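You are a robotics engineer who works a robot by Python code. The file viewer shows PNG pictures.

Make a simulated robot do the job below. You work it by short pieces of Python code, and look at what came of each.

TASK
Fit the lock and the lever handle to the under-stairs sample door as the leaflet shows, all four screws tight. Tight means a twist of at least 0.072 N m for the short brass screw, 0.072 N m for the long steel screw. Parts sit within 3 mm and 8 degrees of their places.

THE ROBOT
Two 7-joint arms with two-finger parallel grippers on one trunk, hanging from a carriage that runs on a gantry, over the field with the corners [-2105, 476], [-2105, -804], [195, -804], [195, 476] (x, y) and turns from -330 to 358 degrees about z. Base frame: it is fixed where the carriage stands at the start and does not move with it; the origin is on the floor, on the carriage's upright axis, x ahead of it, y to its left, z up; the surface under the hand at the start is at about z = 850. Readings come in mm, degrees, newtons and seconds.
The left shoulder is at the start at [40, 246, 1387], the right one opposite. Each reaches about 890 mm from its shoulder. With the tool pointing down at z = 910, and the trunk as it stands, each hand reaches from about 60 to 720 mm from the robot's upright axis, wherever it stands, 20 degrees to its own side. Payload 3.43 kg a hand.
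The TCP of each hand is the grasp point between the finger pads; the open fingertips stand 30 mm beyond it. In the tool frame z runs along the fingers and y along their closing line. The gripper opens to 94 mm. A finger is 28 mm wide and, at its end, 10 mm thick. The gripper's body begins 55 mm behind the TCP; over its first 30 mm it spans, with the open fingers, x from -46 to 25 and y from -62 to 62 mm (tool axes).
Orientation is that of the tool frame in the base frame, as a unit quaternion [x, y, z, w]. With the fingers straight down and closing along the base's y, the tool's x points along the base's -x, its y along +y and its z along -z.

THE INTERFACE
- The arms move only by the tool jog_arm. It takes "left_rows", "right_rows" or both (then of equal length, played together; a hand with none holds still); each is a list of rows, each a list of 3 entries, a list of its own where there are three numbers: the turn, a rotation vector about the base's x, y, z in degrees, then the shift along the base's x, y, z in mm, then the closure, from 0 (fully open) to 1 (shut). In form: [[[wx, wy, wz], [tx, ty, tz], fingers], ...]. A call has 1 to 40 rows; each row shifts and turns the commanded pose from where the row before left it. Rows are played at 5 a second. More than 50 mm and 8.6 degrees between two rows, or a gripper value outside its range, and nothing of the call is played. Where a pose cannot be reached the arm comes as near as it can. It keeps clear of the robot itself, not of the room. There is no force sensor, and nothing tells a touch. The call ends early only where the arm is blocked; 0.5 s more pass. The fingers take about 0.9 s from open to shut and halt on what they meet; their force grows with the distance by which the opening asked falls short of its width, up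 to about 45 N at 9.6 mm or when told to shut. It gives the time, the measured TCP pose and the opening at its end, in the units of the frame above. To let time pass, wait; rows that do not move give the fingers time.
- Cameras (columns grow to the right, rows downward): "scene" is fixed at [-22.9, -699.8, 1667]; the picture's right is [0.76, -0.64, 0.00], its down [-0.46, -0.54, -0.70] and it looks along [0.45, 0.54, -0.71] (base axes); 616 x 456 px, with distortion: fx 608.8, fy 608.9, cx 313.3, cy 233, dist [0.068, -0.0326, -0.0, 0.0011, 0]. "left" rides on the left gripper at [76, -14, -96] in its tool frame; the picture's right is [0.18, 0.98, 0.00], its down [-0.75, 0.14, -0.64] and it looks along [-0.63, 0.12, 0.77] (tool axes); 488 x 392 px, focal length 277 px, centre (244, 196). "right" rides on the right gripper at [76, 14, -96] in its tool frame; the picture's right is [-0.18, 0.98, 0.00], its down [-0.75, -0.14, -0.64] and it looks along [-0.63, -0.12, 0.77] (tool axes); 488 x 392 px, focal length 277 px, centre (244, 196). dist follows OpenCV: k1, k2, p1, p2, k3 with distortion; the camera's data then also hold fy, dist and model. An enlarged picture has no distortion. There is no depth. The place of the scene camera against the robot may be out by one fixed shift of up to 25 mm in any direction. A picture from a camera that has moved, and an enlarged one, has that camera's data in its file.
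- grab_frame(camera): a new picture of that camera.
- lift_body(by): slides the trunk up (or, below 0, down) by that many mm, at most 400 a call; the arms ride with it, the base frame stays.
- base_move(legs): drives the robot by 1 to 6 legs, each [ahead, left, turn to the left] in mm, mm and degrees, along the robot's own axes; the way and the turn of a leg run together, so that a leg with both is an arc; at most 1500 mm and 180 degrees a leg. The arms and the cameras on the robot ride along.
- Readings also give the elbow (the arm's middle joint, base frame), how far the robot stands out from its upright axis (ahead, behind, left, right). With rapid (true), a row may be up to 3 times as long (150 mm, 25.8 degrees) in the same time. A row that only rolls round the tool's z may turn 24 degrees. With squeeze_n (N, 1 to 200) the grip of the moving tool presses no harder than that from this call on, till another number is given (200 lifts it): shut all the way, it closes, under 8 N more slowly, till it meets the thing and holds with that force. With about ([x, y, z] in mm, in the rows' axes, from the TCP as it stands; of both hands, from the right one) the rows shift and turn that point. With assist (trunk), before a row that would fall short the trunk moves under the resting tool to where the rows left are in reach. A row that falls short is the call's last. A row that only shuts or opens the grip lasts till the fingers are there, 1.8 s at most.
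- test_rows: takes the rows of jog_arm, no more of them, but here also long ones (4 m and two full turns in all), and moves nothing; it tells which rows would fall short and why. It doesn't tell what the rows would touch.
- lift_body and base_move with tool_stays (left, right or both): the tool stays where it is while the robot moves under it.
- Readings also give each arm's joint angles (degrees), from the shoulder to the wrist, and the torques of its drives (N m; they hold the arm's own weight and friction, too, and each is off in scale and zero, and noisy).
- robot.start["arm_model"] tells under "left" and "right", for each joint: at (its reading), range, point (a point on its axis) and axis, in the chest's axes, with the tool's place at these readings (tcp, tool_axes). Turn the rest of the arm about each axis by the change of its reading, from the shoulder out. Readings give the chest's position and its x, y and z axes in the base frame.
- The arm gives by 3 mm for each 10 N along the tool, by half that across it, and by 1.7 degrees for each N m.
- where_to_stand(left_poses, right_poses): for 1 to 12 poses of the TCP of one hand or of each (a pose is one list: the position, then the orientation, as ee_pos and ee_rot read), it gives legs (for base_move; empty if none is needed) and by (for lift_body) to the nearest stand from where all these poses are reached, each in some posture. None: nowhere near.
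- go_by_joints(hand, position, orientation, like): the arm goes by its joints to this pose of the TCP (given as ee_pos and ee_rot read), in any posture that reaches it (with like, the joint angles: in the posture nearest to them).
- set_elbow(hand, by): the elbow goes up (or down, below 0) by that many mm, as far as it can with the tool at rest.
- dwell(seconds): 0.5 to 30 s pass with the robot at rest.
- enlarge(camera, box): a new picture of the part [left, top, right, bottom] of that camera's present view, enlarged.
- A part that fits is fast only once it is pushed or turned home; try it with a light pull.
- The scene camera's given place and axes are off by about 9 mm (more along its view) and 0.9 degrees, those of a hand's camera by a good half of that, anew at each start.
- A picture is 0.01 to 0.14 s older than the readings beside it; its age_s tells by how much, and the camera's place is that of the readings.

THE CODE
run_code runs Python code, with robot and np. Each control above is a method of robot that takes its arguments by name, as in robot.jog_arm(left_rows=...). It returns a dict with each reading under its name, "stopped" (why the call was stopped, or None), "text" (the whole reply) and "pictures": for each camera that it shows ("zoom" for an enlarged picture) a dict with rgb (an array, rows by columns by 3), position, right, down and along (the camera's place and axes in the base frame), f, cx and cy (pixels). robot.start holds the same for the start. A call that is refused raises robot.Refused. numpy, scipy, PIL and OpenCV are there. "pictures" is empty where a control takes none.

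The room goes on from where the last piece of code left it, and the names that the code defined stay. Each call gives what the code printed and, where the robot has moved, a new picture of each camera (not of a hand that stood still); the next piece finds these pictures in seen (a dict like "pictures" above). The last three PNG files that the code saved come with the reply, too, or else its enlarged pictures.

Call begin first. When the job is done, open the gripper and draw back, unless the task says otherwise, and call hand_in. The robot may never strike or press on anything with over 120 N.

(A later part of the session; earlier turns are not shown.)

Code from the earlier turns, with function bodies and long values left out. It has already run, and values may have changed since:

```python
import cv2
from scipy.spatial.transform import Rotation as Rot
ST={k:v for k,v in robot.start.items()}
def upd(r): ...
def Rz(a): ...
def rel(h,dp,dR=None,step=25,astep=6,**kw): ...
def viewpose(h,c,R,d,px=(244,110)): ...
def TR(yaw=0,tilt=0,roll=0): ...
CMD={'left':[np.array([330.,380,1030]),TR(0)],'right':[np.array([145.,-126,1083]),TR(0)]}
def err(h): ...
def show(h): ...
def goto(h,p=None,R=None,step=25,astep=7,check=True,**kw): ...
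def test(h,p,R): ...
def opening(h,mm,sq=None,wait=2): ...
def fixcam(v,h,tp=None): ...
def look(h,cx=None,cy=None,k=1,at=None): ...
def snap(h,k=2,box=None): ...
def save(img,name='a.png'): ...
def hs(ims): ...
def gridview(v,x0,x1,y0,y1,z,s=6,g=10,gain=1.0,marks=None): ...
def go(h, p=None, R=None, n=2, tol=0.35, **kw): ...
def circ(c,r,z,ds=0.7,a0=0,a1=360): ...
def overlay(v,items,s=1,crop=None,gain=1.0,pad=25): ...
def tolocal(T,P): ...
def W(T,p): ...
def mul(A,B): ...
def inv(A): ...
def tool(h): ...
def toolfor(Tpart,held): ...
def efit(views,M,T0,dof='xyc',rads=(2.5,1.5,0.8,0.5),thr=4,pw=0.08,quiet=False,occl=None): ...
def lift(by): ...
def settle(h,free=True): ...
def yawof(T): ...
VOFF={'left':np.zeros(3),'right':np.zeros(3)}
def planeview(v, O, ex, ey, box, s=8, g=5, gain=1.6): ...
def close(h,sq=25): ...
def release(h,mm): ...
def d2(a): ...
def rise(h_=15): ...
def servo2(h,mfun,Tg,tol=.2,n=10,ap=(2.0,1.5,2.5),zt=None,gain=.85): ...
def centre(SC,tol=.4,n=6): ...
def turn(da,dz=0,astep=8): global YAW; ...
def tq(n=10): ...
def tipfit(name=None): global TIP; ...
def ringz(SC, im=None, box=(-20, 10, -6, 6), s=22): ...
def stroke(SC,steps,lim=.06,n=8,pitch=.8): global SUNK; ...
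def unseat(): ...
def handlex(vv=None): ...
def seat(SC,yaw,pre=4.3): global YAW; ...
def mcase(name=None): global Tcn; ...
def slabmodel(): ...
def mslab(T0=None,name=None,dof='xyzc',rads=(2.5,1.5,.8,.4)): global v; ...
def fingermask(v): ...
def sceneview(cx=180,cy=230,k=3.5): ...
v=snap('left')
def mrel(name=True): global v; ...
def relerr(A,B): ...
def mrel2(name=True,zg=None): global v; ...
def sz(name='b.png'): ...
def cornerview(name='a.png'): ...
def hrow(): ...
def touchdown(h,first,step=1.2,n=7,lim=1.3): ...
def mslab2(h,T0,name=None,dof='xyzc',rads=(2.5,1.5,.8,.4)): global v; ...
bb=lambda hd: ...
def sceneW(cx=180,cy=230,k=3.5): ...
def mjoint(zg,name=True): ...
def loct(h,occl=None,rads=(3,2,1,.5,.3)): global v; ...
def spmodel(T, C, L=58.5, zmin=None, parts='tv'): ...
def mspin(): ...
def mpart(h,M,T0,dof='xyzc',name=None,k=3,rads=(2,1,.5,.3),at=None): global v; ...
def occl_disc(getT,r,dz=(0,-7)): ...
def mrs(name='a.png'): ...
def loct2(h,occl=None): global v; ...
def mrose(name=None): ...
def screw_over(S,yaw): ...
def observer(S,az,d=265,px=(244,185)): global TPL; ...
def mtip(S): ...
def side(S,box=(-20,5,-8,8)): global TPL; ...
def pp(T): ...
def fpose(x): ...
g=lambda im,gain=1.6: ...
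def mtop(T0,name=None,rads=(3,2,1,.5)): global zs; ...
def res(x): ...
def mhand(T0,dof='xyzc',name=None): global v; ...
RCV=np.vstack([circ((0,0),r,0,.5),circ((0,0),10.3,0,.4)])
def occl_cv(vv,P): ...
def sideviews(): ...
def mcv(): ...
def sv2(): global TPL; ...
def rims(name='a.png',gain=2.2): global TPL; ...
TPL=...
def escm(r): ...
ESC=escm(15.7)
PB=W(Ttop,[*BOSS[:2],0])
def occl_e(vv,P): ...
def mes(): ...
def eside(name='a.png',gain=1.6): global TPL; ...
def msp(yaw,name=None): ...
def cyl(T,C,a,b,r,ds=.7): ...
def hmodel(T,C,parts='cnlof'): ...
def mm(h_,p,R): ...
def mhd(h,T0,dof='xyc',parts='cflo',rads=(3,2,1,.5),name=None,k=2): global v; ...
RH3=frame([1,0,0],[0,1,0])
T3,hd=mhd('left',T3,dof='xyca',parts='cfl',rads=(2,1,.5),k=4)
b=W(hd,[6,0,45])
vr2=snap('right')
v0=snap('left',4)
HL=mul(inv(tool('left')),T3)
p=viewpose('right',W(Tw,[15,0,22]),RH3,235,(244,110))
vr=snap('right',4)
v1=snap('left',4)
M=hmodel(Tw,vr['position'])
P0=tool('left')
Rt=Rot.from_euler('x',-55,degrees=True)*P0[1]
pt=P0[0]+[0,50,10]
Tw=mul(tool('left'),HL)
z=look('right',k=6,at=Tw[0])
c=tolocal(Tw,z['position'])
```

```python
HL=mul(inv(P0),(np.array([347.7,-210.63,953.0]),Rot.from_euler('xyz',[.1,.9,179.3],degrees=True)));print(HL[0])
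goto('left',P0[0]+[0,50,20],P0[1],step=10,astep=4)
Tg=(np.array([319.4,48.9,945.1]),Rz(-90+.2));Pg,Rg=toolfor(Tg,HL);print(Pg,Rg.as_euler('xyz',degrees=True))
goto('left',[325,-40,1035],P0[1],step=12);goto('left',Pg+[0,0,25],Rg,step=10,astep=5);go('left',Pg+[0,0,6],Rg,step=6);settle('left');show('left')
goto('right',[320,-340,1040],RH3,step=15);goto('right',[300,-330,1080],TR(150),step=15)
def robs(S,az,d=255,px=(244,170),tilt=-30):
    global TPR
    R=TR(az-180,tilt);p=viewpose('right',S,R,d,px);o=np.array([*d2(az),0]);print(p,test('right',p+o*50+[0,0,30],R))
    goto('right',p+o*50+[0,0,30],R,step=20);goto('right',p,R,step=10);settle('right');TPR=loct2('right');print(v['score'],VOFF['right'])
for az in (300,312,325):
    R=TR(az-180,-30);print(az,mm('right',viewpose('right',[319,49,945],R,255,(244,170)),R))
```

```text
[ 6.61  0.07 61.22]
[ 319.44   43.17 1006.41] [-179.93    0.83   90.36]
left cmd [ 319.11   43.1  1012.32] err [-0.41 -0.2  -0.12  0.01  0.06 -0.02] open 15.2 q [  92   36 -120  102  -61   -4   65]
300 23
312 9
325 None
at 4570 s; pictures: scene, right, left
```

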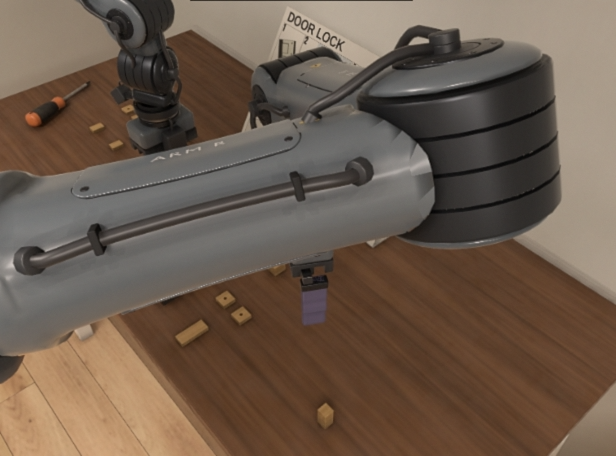

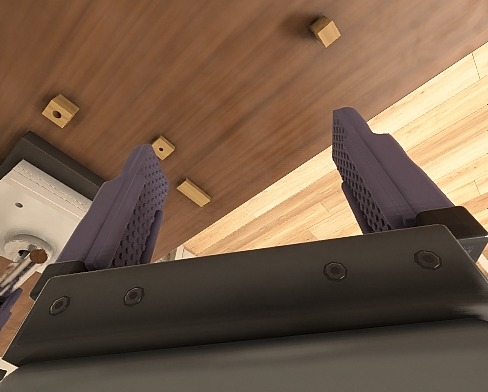

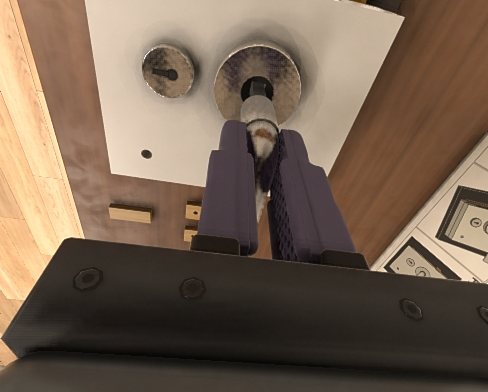

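```python
print([ (az,mm('right',viewpose('right',[319,49,942],TR(az-180,-30),250,(244,170)),TR(az-180,-30))) for az in (195,205,215)])
goto('right',[190,-200,1090],TR(70,-15),step=15)
robs(np.array([319.4,48.9,942]),205,d=250)
PS=np.array([319.4,48.9,945.1])
def rside(box=(-24,22,-16,16),s=18,gain=1.4,reg=True):
    global TPR
    if reg: TPR=loct2('right')
    z=look('right',k=5,at=PS+[0,0,-(box[0]+box[1])/2]);fixcam(z,'right',TPR);d=z['position']-PS;d[2]=0;d/=np.linalg.norm(d);lat=np.cross([0,0,1],d);print('lat',lat)
    return planeview(z,PS,[0,0,-1],lat,box,s,2,gain)
def lside(box=(-24,22,-16,16),s=18,gain=1.4):
    global TPL
    TPL=loct2('left');z=look('left',k=4,at=PS);fixcam(z,'left',TPL);d=z['position']-PS;d[2]=0;d/=np.linalg.norm(d);lat=np.cross([0,0,1],d);print('lat',lat,'face',mul(TPL,HL)[0]-PS,v['score'])
    return planeview(z,PS,[0,0,-1],lat,box,s,2,gain)
save(hs([rside(),lside((-24,40,-16,16),13)]),'a.png')
```

```text
[(195, 18), (205, 23), (215, 26)]
[ 215.7    15.31 1005.26] right hand would fall short: row 6 (row 6: joint 5, 7 at its end (1 is at the shoulder); short by 20.0 mm and 5.0 degrees; another posture of the arm reaches the last pose; with assist the robot looks for a place from which the rows are in reach)
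Traceback (most recent call last):
  File "code355", line 3, in <module>
    robs(np.array([319.4,48.9,942]),205,d=250)
    ~~~~^^^^^^^^^^^^^^^^^^^^^^^^^^^^^^^^^^^^^^
  File "code354", line 9, in robs
    goto('right',p+o*50+[0,0,30],R,step=20);goto('right',p,R,step=10);settle('right');TPR=loct2('right');print(v['score'],VOFF['right'])
    ~~~~^^^^^^^^^^^^^^^^^^^^^^^^^^^^^^^^^^^
  File "code21", line 29, in goto
    if 'every row' not in tx: raise RuntimeError('not moved: '+tx)
                              ^^^^^^^^^^^^^^^^^^^^^^^^^^^^^^^^^^^^
RuntimeError: not moved: right hand would fall short: row 6 (row 6: joint 5, 7 at its end (1 is at the shoulder); short by 20.0 mm and 5.0 degrees; another posture of the arm reaches the last pose; with assist the robot looks for a place from which the rows are in reach)
at 4573 s; pictures: scene, right
```

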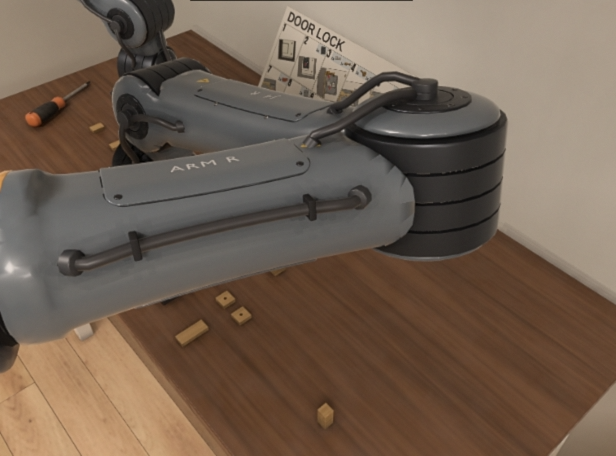

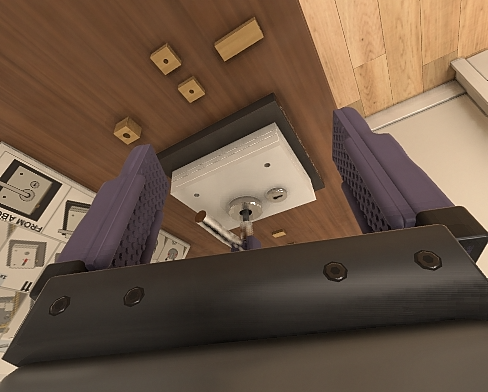

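```python
PS=np.array([319.4,48.9,945.1])
def rside(box=(-24,22,-16,16),s=18,gain=1.4,reg=True):
    global TPR
    if reg: TPR=loct2('right')
    z=look('right',k=5,at=PS+[0,0,-(box[0]+box[1])/2]);fixcam(z,'right',TPR);d=z['position']-PS;d[2]=0;d/=np.linalg.norm(d);lat=np.cross([0,0,1],d);print('lat',lat)
    return planeview(z,PS,[0,0,-1],lat,box,s,2,gain)
def lside(box=(-24,22,-16,16),s=18,gain=1.4):
    global TPL
    TPL=loct2('left');z=look('left',k=4,at=PS);fixcam(z,'left',TPL);d=z['position']-PS;d[2]=0;d/=np.linalg.norm(d);lat=np.cross([0,0,1],d);print('lat',lat,'face',mul(TPL,HL)[0]-PS,v['score'])
    return planeview(z,PS,[0,0,-1],lat,box,s,2,gain)
for az in (215,222,230,240):
    R=TR(az-180,-28);p=viewpose('right',[319.4,48.9,942],R,250,(244,170));tx=test('right',p,R);print(az,tx[:60])
    if 'every' in tx: break
goto('right',p,R,step=12);settle('right');show('right')
save(hs([rside(),lside((-24,40,-16,16),13)]),'a.png')
```

```text
215 every row is in reach
right cmd [ 226.55    0.92 1006.84] err [ 0.15  0.28 -0.34 -0.04 -0.12 -0.01] open 90.1 q [  74   -7 -108   95  -62  -42  151]
lat [ 0.47 -0.88  0.  ]
lat [-0.94 -0.33  0.  ] face [-0.6  -1.76  4.47] 5.259829
at 4577 s; pictures: scene, right, a.png
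```

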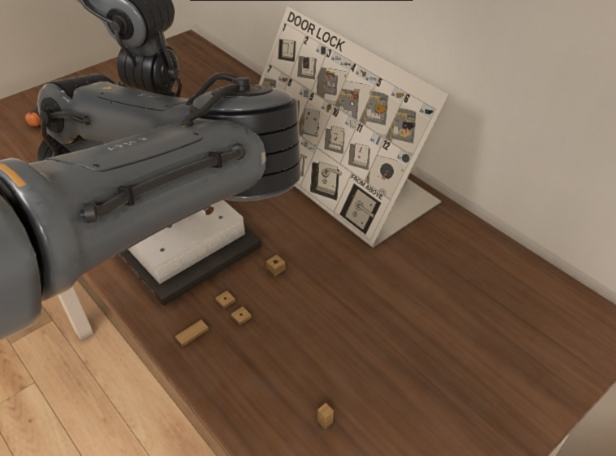

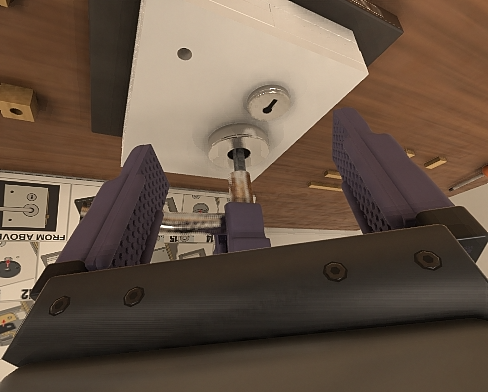

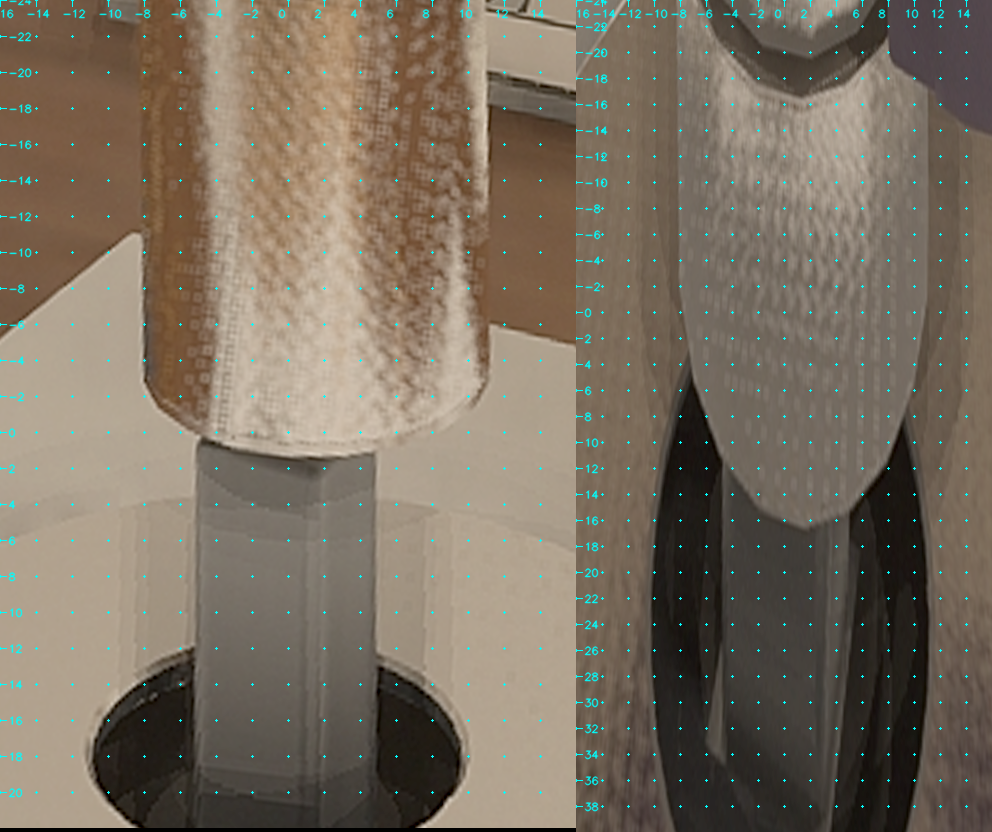

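```python
h='left'
def mface():
    tp=loct2('left');T=mul(tp,HL);print('face',T[0]-PS,'yaw %.1f sc %.1f'%(yawof(T),v['score']),err('left')[:3]);return T
Tg=(PS+[-.15,.67,0],Rz(-90))
T=servo2(h,mface,Tg,tol=.27,n=7,ap=(1.0,.8,1.0))
save(hs([rside(),lside((-24,40,-16,16),13)]),'a.png')
```

```text
face [-0.59 -1.77  4.46] yaw -89.8 sc 5.2 [-0.81 -0.3  -0.32]
face [0.44 1.1  4.32] yaw -89.8 sc 5.3 [ 1.31 -0.57 -1.42]
face [-0.49  0.61  4.4 ] yaw -89.8 sc 5.3 [ 0.91 -0.1  -0.12]
face [0.1  0.76 4.19] yaw -89.8 sc 5.3 [ 1.12  0.04 -2.12]
lat [ 0.47 -0.88  0.  ]
lat [-0.95 -0.31  0.  ] face [0.11 0.76 4.19] 5.234668
at 4582 s; pictures: scene, a.png
```

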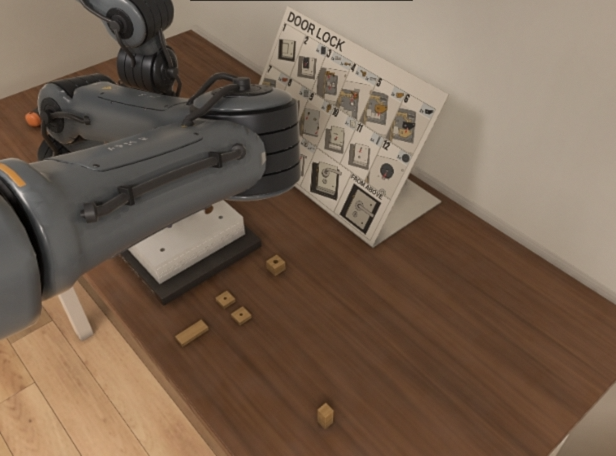

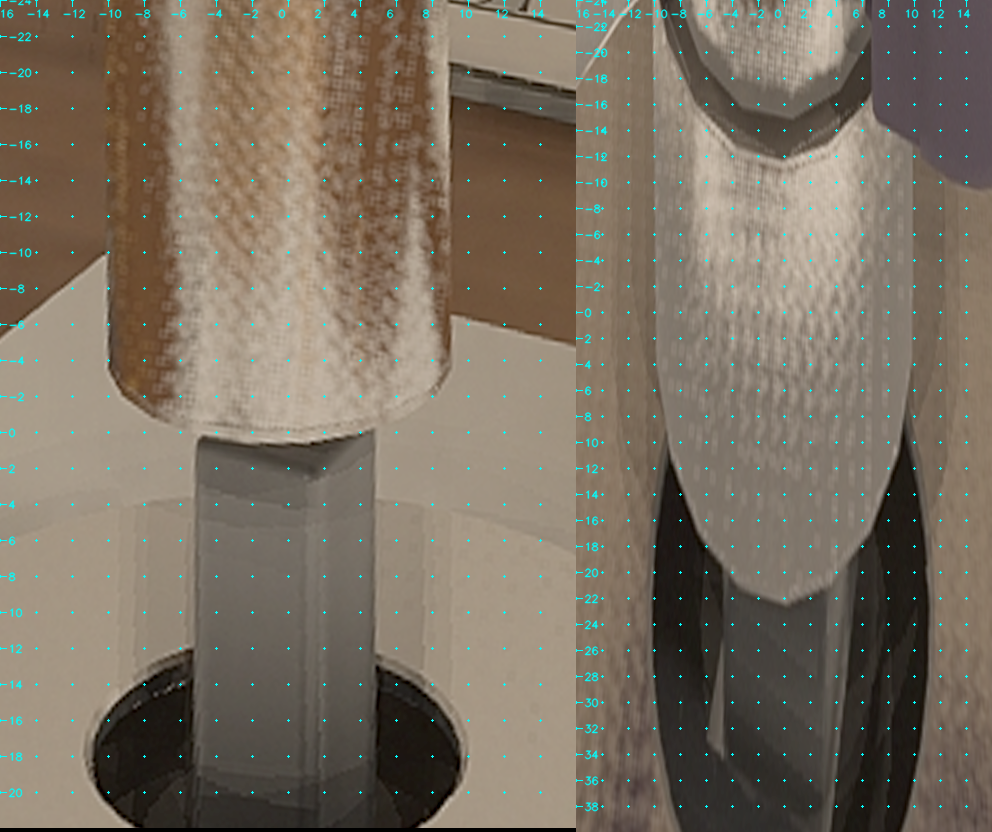

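```python
e0=-1.0
for d in (2.5,2,2,3,5,5,2.5,1.5,1.5,2):
    lift(-d);T=mface()
    if err(h)[2]>1.8: break
save(rside((-20,30,-16,16),16),'a.png')
```

```text
face [0.2  0.83 1.93] yaw -89.8 sc 5.3 [ 1.32 -0.16 -0.42]
face [-0.16  0.79  0.1 ] yaw -89.8 sc 5.2 [ 0.82  1.64 -1.22]
face [ 0.09  0.79 -1.84] yaw -89.8 sc 5.4 [ 0.42  0.44 -1.12]
face [ 0.19  0.74 -4.91] yaw -89.8 sc 5.4 [ 0.02  0.14 -0.72]
face [-0.09  0.81 -9.78] yaw -89.8 sc 5.3 [ 0.32  0.14 -0.42]
face [  0.29   0.99 -14.58] yaw -89.8 sc 5.3 [ 0.52  0.64 -0.02]
face [ -0.29   0.91 -17.85] yaw -89.7 sc 5.3 [-0.38  0.04 -1.62]
face [  0.02   1.05 -19.11] yaw -89.8 sc 5.3 [0.42 0.74 0.58]
face [ -0.32   0.93 -21.13] yaw -89.8 sc 5.2 [-0.48 -0.06 -1.32]
face [ -0.16   1.15 -22.17] yaw -89.8 sc 5.2 [ 1.12  0.54 -0.72]
lat [ 0.47 -0.88  0.  ]
at 4589 s; pictures: scene, right, left, a.png
```

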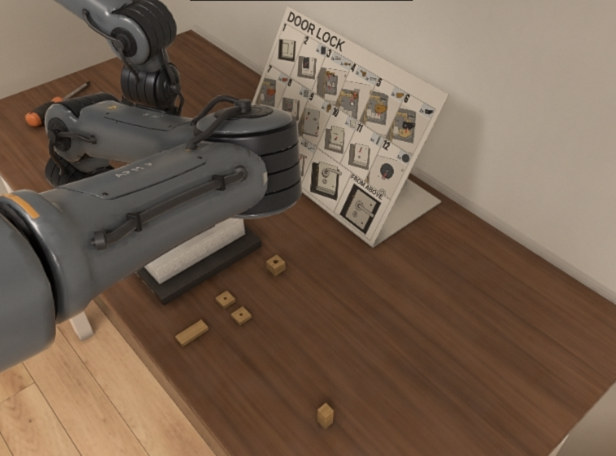

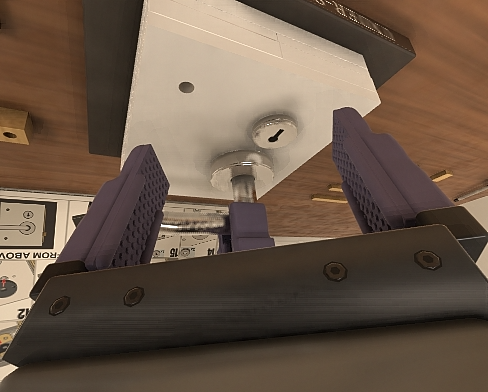

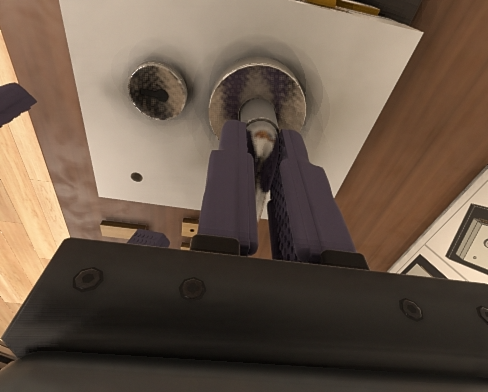

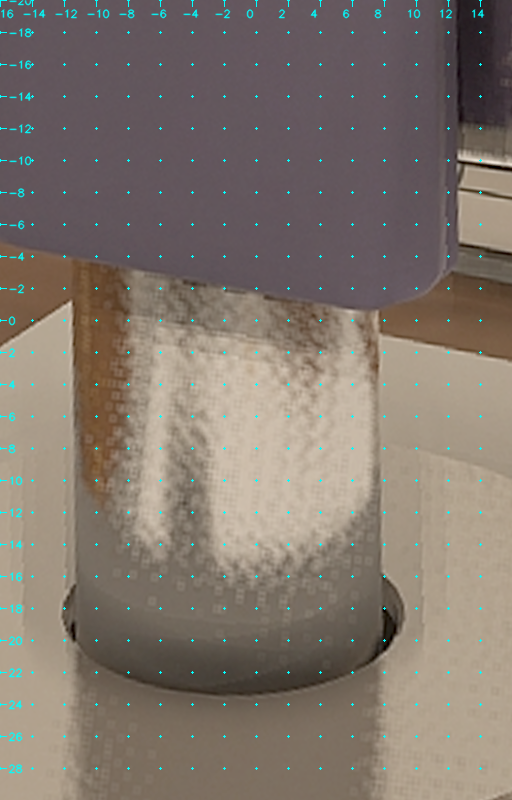

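```python
for d in (1.5,1.5,1.5,2,2,2,2):
    lift(-d);T=mface()
    if err(h)[2]>6.3: break
e=err(h)[2];print('pull')
for d in (e-.5,1.5,1.2,1.2):
    lift(d);T=mface()
    if T[0][2]-PS[2]>-23.3: break
save(rside((-20,30,-16,16),16),'a.png')
```

```text
face [ -0.7    0.81 -24.31] yaw -89.8 sc 5.2 [-0.38  0.44 -0.22]
face [ -0.46   0.5  -24.22] yaw -89.7 sc 5.1 [-0.08 -1.56  0.28]
face [ -0.42   0.39 -24.27] yaw -89.7 sc 5.0 [-0.08 -1.66  1.78]
face [ -0.31  -0.3  -24.48] yaw -89.9 sc 5.1 [-0.08 -1.66  3.78]
face [ -0.35  -0.21 -24.36] yaw -89.9 sc 5.1 [-0.08 -1.66  5.78]
face [ -0.39  -0.4  -24.38] yaw -89.9 sc 5.1 [-0.08 -1.66  7.78]
pull
face [ -0.38  -0.39 -24.36] yaw -89.9 sc 5.2 [-0.08 -1.56  0.5 ]
face [ -0.36  -0.47 -24.39] yaw -89.9 sc 5.2 [-0.08 -1.56 -1.  ]
face [ -0.37  -0.4  -24.38] yaw -89.9 sc 5.2 [-0.18 -1.16 -1.9 ]
face [ -0.36  -0.41 -24.39] yaw -89.9 sc 5.2 [ 0.12 -1.06 -3.  ]
lat [ 0.47 -0.88  0.  ]
at 4595 s; pictures: scene, a.png
```

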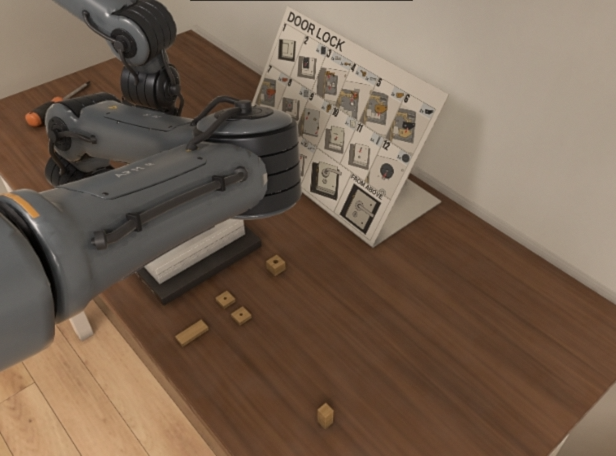

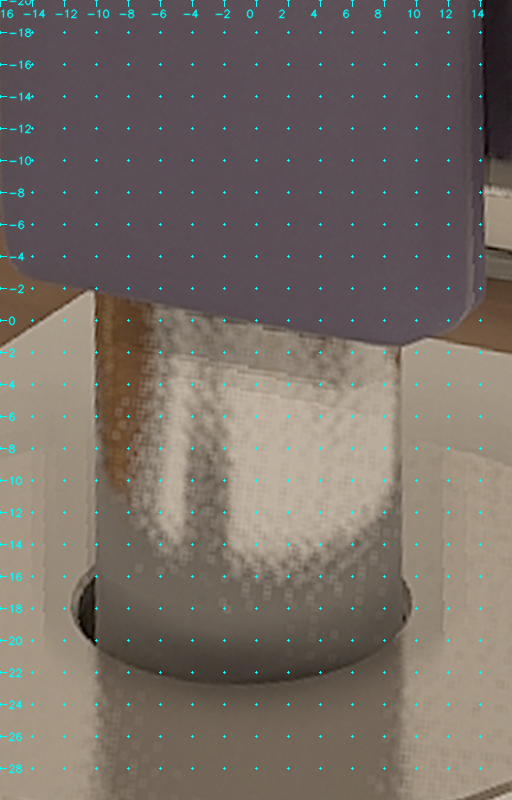

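```python
lift(-3.2);T=mface();close(h,4);release(h,34);upd(robot.dwell(seconds=1));rise(15);lift(15);rel(h,[0,0,40],step=12);print(ST['chest position'])
TPR=loct2('right');vr=v;print(v['score'])
Thf=(np.array([319,48,920.5]),Rz(-90));M=hmodel(Thf,vr['position'],'clo');M=M[M[:,2]>9]
z=look('right',k=2.2,at=[319,10,950]);fixcam(z,'right',TPR);Thf=efit(z,M,Thf,'yzca',rads=(2,1,.5),pw=.03);save(overlay(z,[(M,Thf)],2,gain=1.3)[::-1,::-1],'a.png')
```

```text
face [ -0.37  -0.46 -24.4 ] yaw -89.9 sc 5.2 [ 0.22 -1.46 -0.1 ]
closed left 16.1
[-128.6, -159.8, 1422.9]
4.307073
  fit [322.43  49.49 918.28] rot [  0.12  -2.59 -95.31] n 291 / 413 in0.2: 0.56
at 4603 s; pictures: scene, right, left, a.png
```

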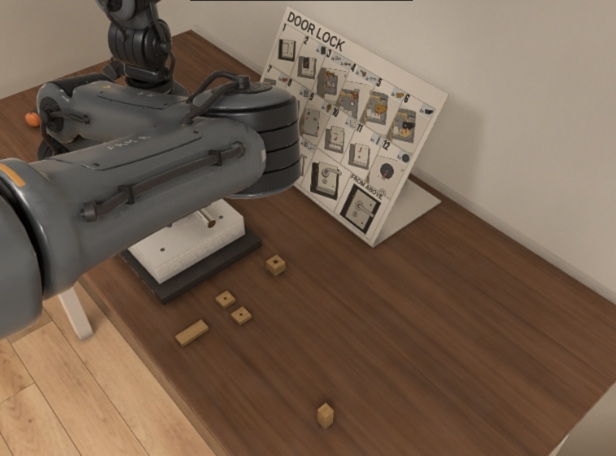

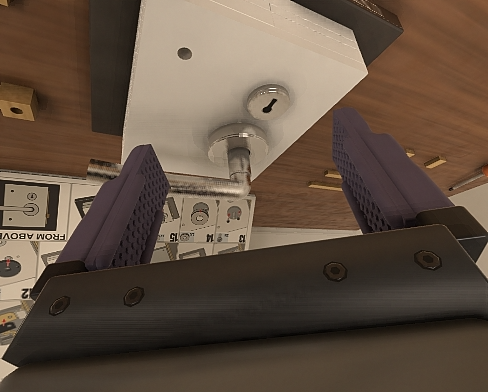

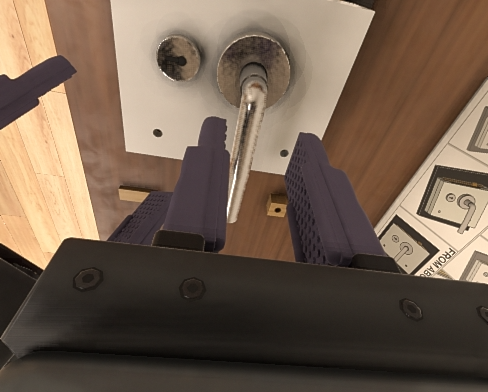

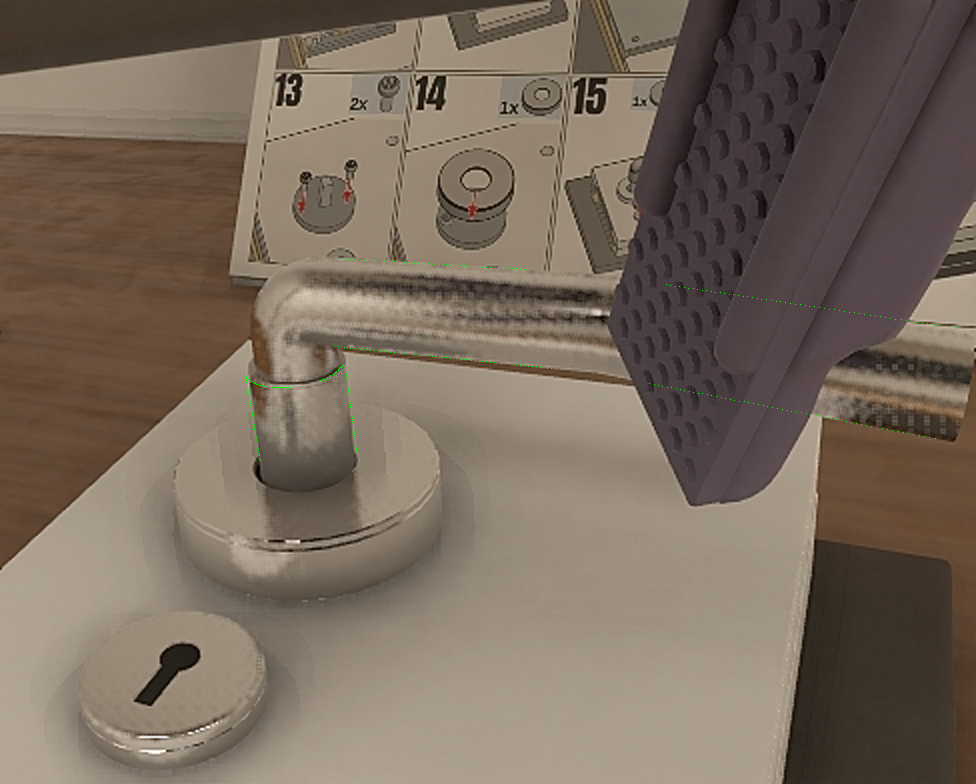

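```python
goto('right',[170,-150,1090],TR(60,-15),step=15);goto('right',[260,-420,1100],TR(90),step=20);opening('left',92,wait=2)
def survey(views=((-90,18,250,(244,100)),(-180,18,250,(244,100)),(-20,18,250,(244,100)),(-170,-20,270,(244,150)))):
    VF=[]
    for yaw,tl,d,px in views:
        R=TR(yaw,tl);p=viewpose('left',[305,30,935],R,d,px)
        try: goto('left',p,R,step=18)
        except RuntimeError as e: print(yaw,str(e)[:90]);continue
        settle('left');tp=loct2('left');print(yaw,'%.1f'%v['score'],VOFF['left'],p);z=snap('left',4);fixcam(z,'left',tp);VF.append(z)
    return VF
VF=survey()
def fitall(VF):
    Te=efit(VF,ESC,(PB+[0,0,7],Rz(0)),'xyzc',rads=(1.5,.8,.4),pw=.03);Tcv=efit(VF,circ((0,0),27.3,0,.5),(np.array([319,49,927.]),Rot.identity()),'xyz',rads=(1.5,.8,.4),pw=.03)
    return Te,Tcv
Te,Tcv=fitall(VF);o=[]
for z in VF:
    T0=(np.array([319,48,920.5]),Rz(-90));M=hmodel(T0,z['position'],'lo');T=efit(z,M,T0,'xc',rads=(3,2,1,.5),pw=.03);o.append(cv2.resize(overlay(z,[(np.vstack([M,circ((0,0),9.8,30,.5)]),T),(ESC,Te),(RCV,Tcv)],1,gain=1.2)[:950,450:1500],None,fx=.75,fy=.75))
save(hs(o[:2]),'a.png');save(hs(o[2:]),'b.png')
```

```text
-90 6.4 [-0.28 -2.39  0.01] [ 302.95   -0.81 1069.58]
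-180 6.1 [-1.53 -2.16 -0.25] [ 274.19   32.05 1069.58]
-20 6.2 [-0.89 -1.76 -0.25] [ 333.25   17.53 1069.58]
-170 4.6 [-0.02  0.61 -0.47] [ 404.26   58.59 1042.72]
  fit [262.13  48.21 920.73] rot [ 0.   0.  -0.5] n 1593 / 1740 in0.2: 0.53
  fit [319.05  49.13 927.2 ] rot [0. 0. 0.] n 1176 / 1372 in0.2: 0.82
  fit [318.37  48.   920.5 ] rot [  0.     0.   -89.54] n 228 / 246 in0.2: 0.80
  fit [318.36  48.   920.5 ] rot [  0.     0.   -90.37] n 187 / 246 in0.2: 0.57
  fit [318.38  48.   920.5 ] rot [  0.     0.   -89.96] n 172 / 246 in0.2: 0.72
  fit [317.73  47.91 920.5 ] rot [  0.    0.  -87.1] n 142 / 246 in0.2: 0.48
at 4629 s; pictures: scene, right, left, a.png, b.png
```

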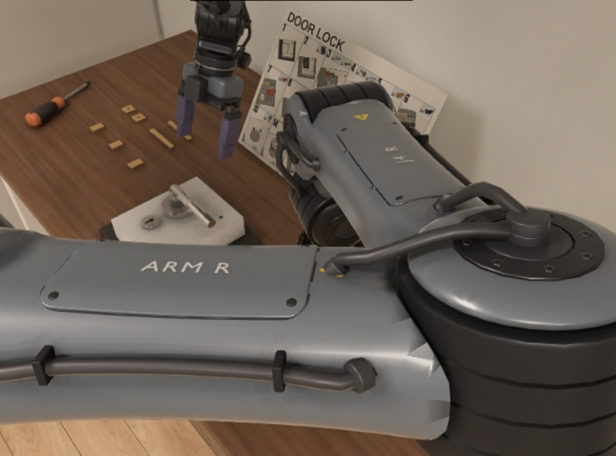

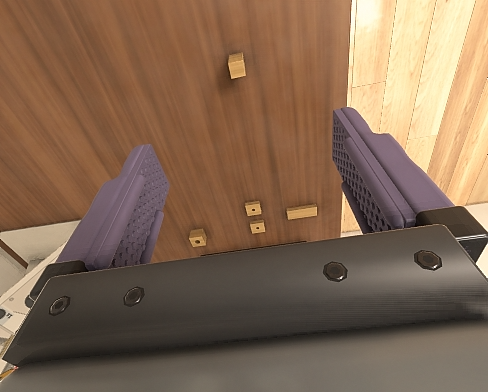

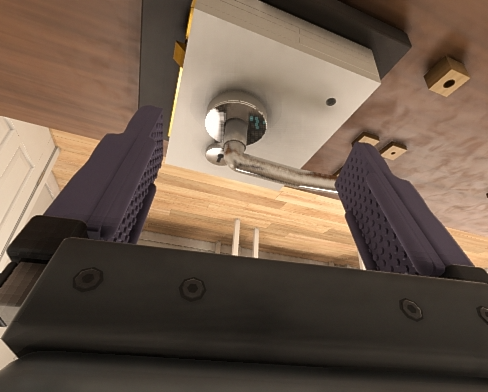

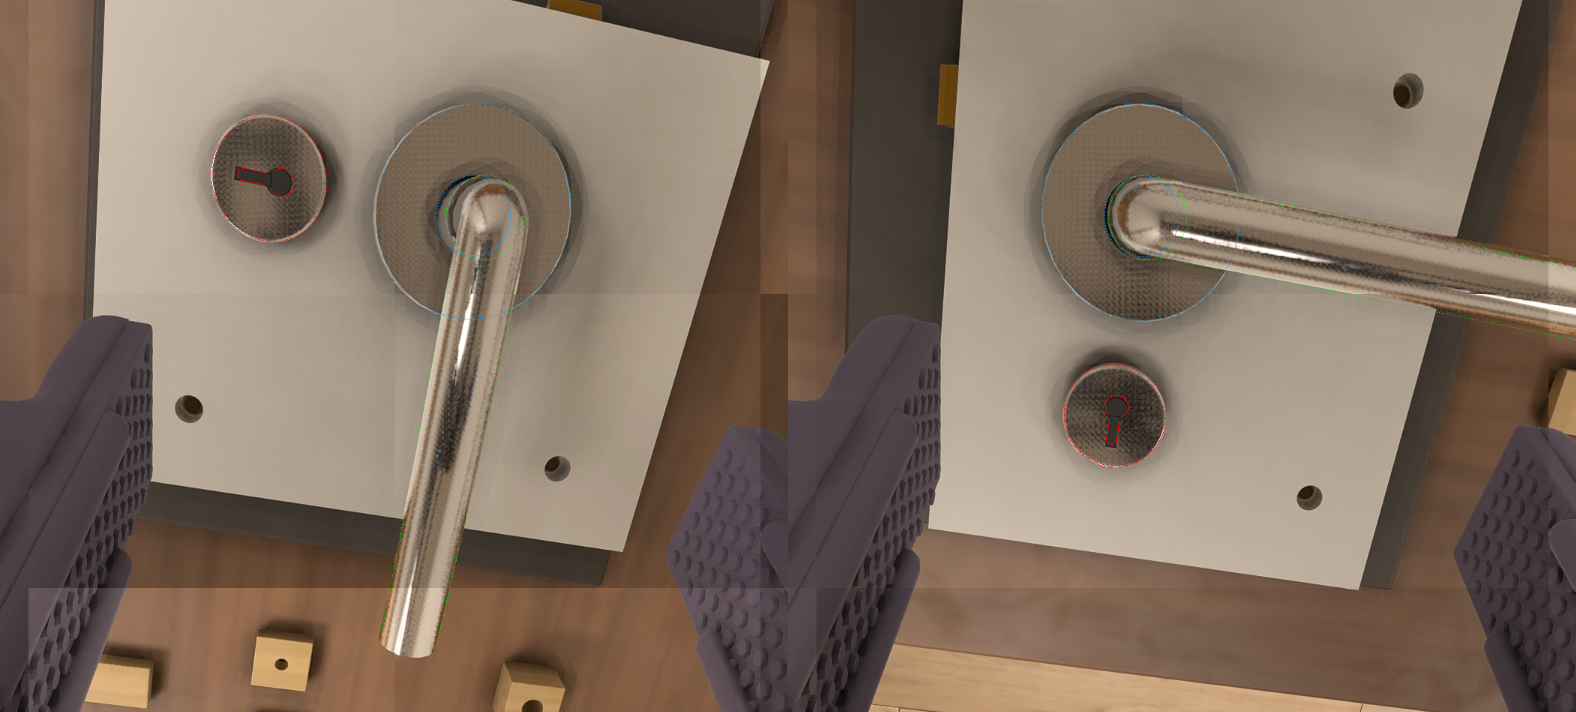

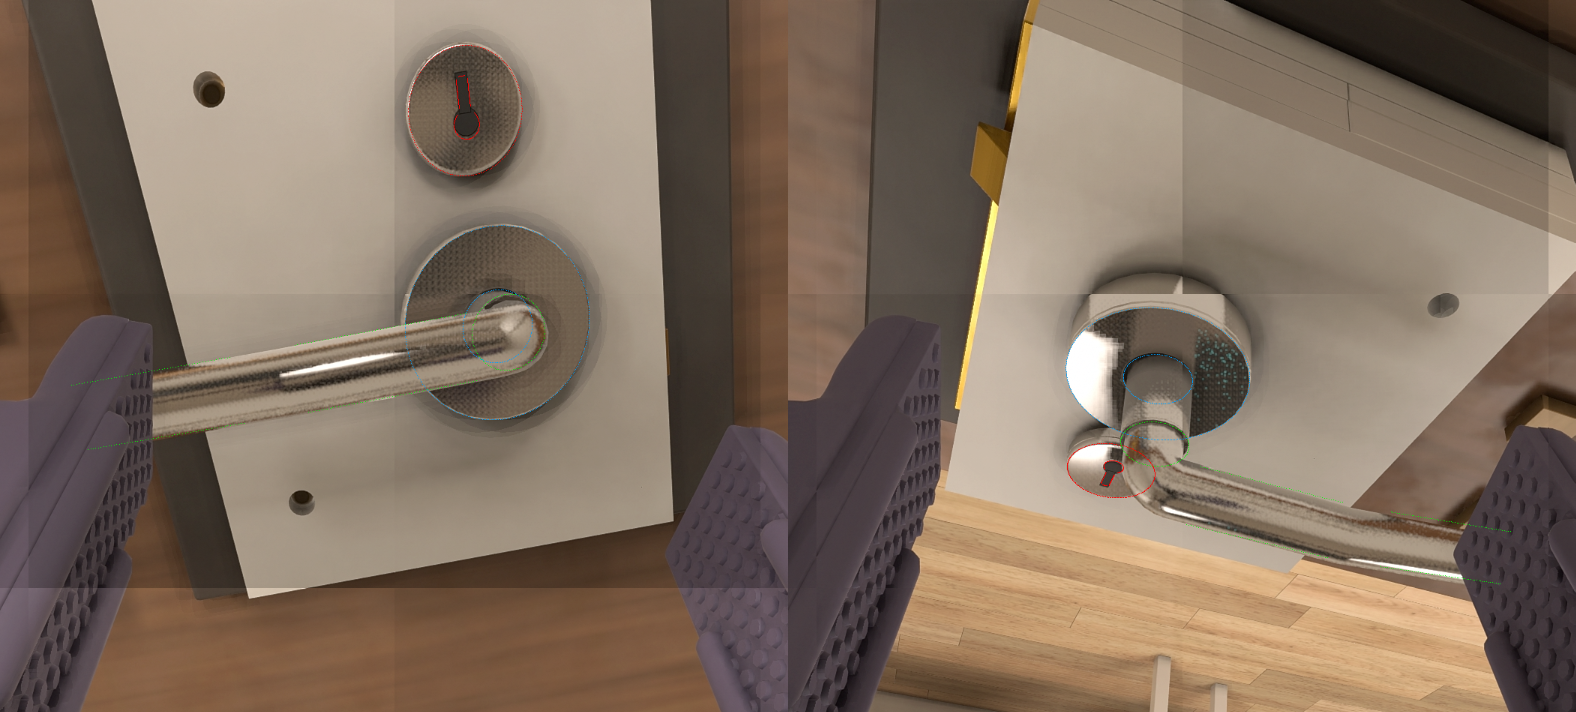

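```python
h='left';PE=np.array([262.0,48.25,920.5]);Rs=TR(-180);rel(h,[0,0,20]);opening(h,42,wait=3);goto(h,PE+[0,0,130],Rs,step=15);settle(h)
def occl_all(vv,P):
    o=occl_disc(lambda:(np.array([319,49,927.]),Rot.identity()),29,dz=(0,-13))(vv,P)|occl_disc(lambda:(PE,Rot.identity()),17.5,dz=(0,-7))(vv,P)
    C=vv['position'];s=(965-C[2])/(P[:,2]-C[2]);X=C+s[:,None]*(P-C);return o|((np.abs(X[:,0]-318.6)<14)&(X[:,1]<62)&(X[:,1]>-72)&(s>0))
go(h,PE+[0,0,29.5+8]-np.array([-1.2,-1.8,0]),Rs,step=10);settle(h)
Te,hd=mpart(h,ESC,(PE+[1.2,1.8,0.3],Rz(0)),dof='xyc',k=4,rads=(3,2,1,.5))
for i in range(5):
    if abs(hd[0][1])<.35 and abs(hd[0][0])<.8: break
    rel(h,CMD[h][1].apply([hd[0][0]*.7,(hd[0][1])*.7,0]));settle(h);Te,hd=mpart(h,ESC,Te,dof='xyc',k=4)
lift(-8);lift(-5);Te,hd=mpart(h,ESC,Te,dof='xyzc',k=4,name='a.png');print(err(h),CMD[h][0])
goto('right',[200,-200,1080],TR(80,-15),step=18);R=TR(50,-28);p=viewpose('right',[262,48,922],R,255,(244,170));print(p,test('right',p,R))
```

```text
in tool [-0.39  1.34 37.05] rot [ -0.04  -0.04 179.1 ] open 43.0 sc 5.8
in tool [-0.51  1.4  37.05] rot [ -0.04  -0.04 179.16] open 43.0 sc 5.9
in tool [ 0.16  0.04 36.78] rot [  -0.07   -0.06 -176.24] open 43.0 sc 4.8
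in tool [-2.38  0.6  27.74] rot [  -0.07   -0.07 -179.88] open 43.0 sc 6.1
[ 0.29  0.78  0.32 -0.07  0.05  0.  ] [262.81  49.12 944.58]
[180.45 -27.55 991.33] every row is in reach
at 4648 s; pictures: scene, right, left, a.png
```

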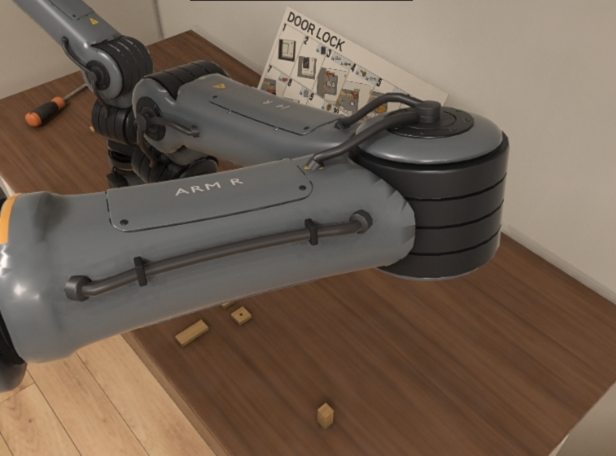

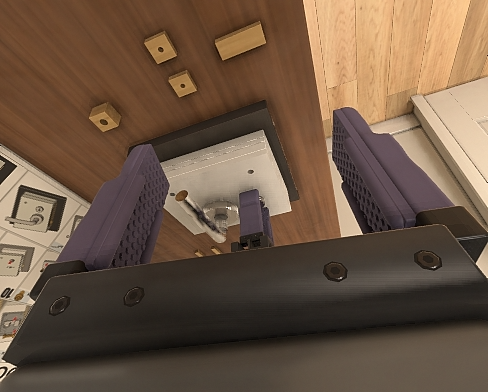

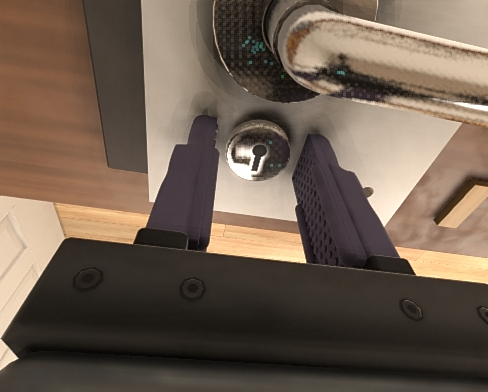

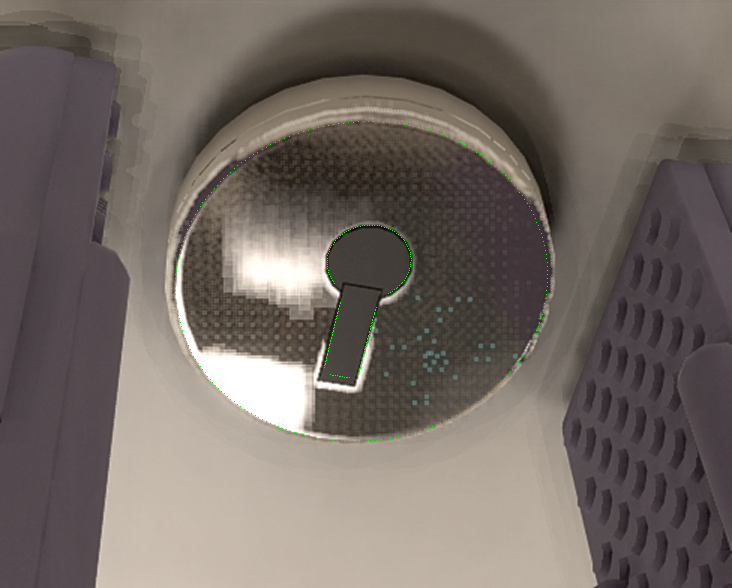

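```python
R=TR(40,-28);p=viewpose('right',[262,48,922],R,265,(244,170));print(p,test('right',p,R));goto('right',p,R,step=12);settle('right')
def rim(P,box,s=22,gain=1.4):
    global TPR
    TPR=loct2('right',occl=occl_all);z=look('right',k=6,at=P+[0,0,-(box[0]+box[1])/2]);fixcam(z,'right',TPR);d=z['position']-P;d[2]=0;d/=np.linalg.norm(d);lat=np.cross([0,0,1],d);print('sc %.1f'%v['score'],VOFF['right'])
    return planeview(z,P,[0,0,-1],lat,box,s,2,gain)
Pe0=np.array([262,48.25,913.3]);close(h,10);close(h,30);ims=[rim(Pe0,(-12,12,-18,6))];print(err(h))
for d in (1,.8):
    lift(d);ims.append(rim(Pe0,(-12,12,-18,6)));print(err(h))
save(hs(ims),'a.png')
```

```text
[161.16 -17.07 996.  ] every row is in reach
closed left 31.4
closed left 31.0
sc 4.0 [-0.89 -1.67  0.45]
[-0.12  0.51 -0.05 -0.13 -0.13  0.08]
sc 3.9 [-0.71 -1.41  1.09]
[-0.42  0.21  0.55 -0.13 -0.13  0.08]
sc 3.8 [-1.28 -1.58  0.86]
[ 0.58  0.41  0.95 -0.13 -0.24  0.08]
at 4657 s; pictures: scene, right, left, a.png
```

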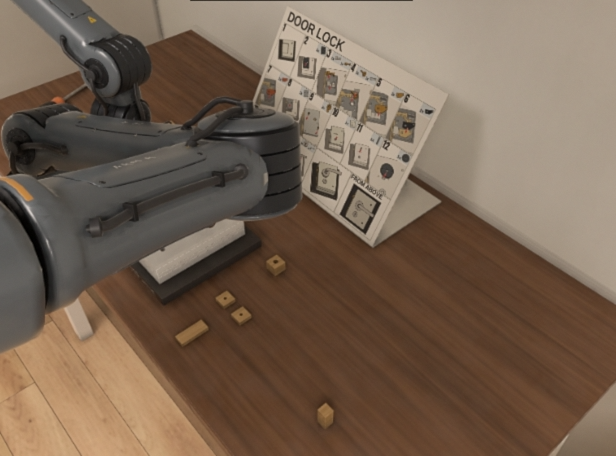

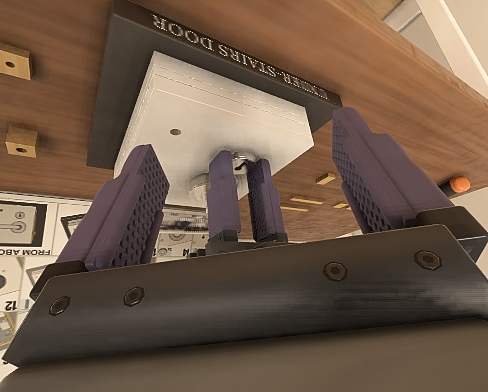

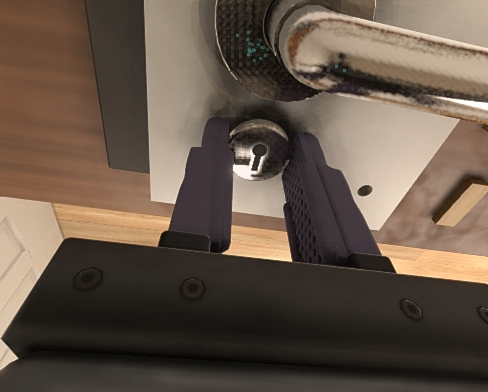

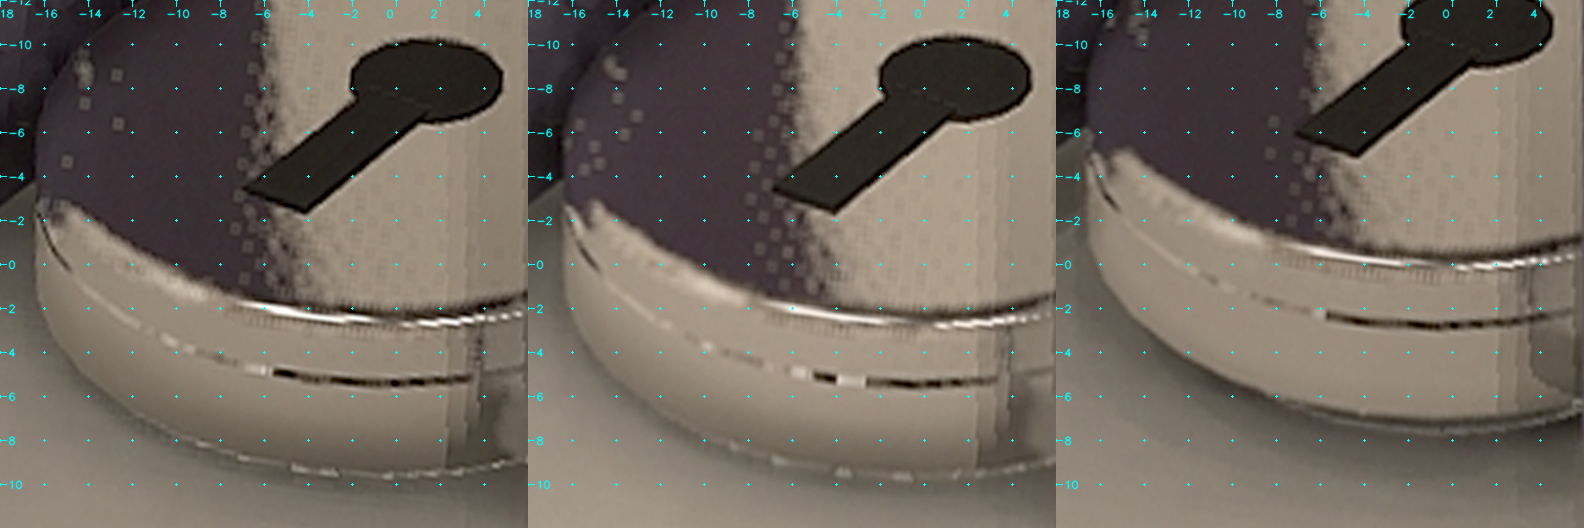

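```python
close(h,45);ims=[]
for d in (2,2,3,3,3,1.5):
    lift(-d);e=err(h);print(e[:3])
    if e[2]>11.5: break
upd(robot.dwell(seconds=1.5));ims.append(rim(Pe0,(-12,12,-18,6)));e=err(h)[2]
lift(e-3);lift(2.7);print(err(h)[:3]);ims.append(rim(Pe0,(-12,12,-18,6)))
lift(1.8);print(err(h)[:3]);ims.append(rim(Pe0,(-12,12,-18,6)));save(hs(ims),'a.png')
```

```text
closed left 30.4
[ 0.75  1.05 -0.08]
[0.75 1.05 1.92]
[0.85 1.05 4.92]
[0.95 1.05 7.72]
[ 0.65 -0.15 10.42]
[ 0.65 -0.15 11.92]
sc 3.7 [-0.82 -0.53  1.11]
[-0.85 -0.55  0.2 ]
sc 3.8 [-0.67 -1.55  0.47]
[-0.95 -0.55  0.5 ]
sc 3.5 [-1.11 -1.7   0.29]
at 4665 s; pictures: scene, a.png
```

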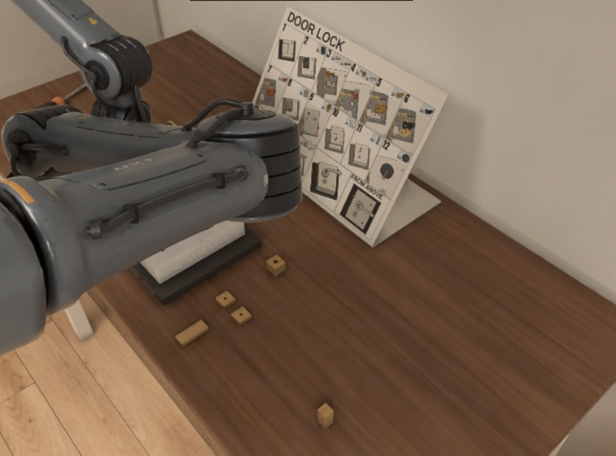

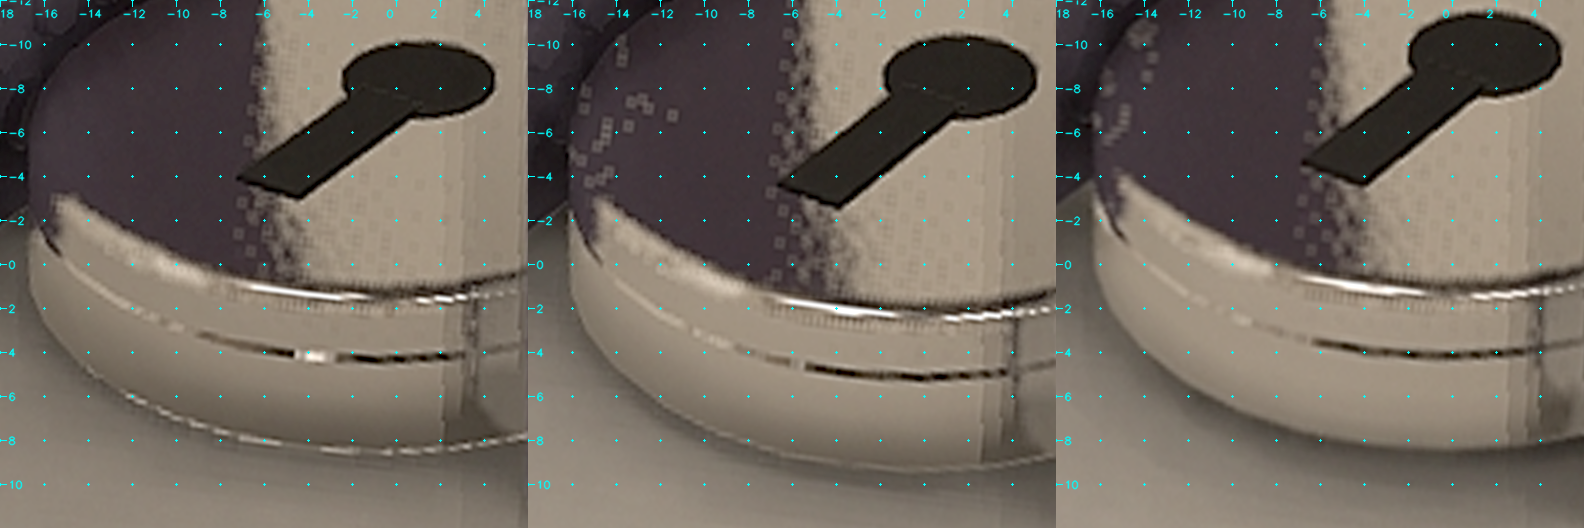

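```python
lift(-2);lift(-2);print(err(h)[:3]);lift(1.6);print(err(h)[:3]);close(h,4);release(h,42);rise(15);lift(10)
rel(h,[0,0,70],step=12);im=rim(Pe0,(-12,12,-18,18));save(im,'c.png')
goto('right',[160,-150,1090],TR(60,-15),step=15);goto('right',[240,-420,1100],TR(90),step=20);opening('left',92,wait=2)
VF=survey(((-180,18,250,(244,100)),(-90,18,250,(244,100)),(-20,18,250,(244,100))));Te,Tcv=fitall(VF)
z=VF[0];save(gridview(z,195,415,-85,125,913.3,4,20,1.2),'a.png')
```

```text
[-0.55  0.15  2.2 ]
[-0.55  0.15  0.6 ]
closed left 31.7
sc 3.9 [-0.99 -0.8   0.65]
-180 6.0 [-1.4  -0.82 -1.79] [ 274.19   32.05 1069.58]
-90 6.3 [-1.1   0.96 -0.57] [ 302.95   -0.81 1069.58]
-20 6.2 [ 0.63  0.8  -0.84] [ 333.25   17.53 1069.58]
  fit [262.18  48.37 918.64] rot [ 0.    0.   -0.62] n 1215 / 1305 in0.2: 0.67
  fit [319.13  49.11 927.1 ] rot [0. 0. 0.] n 883 / 1029 in0.2: 0.90
at 4691 s; pictures: scene, right, left, c.png, a.png
```

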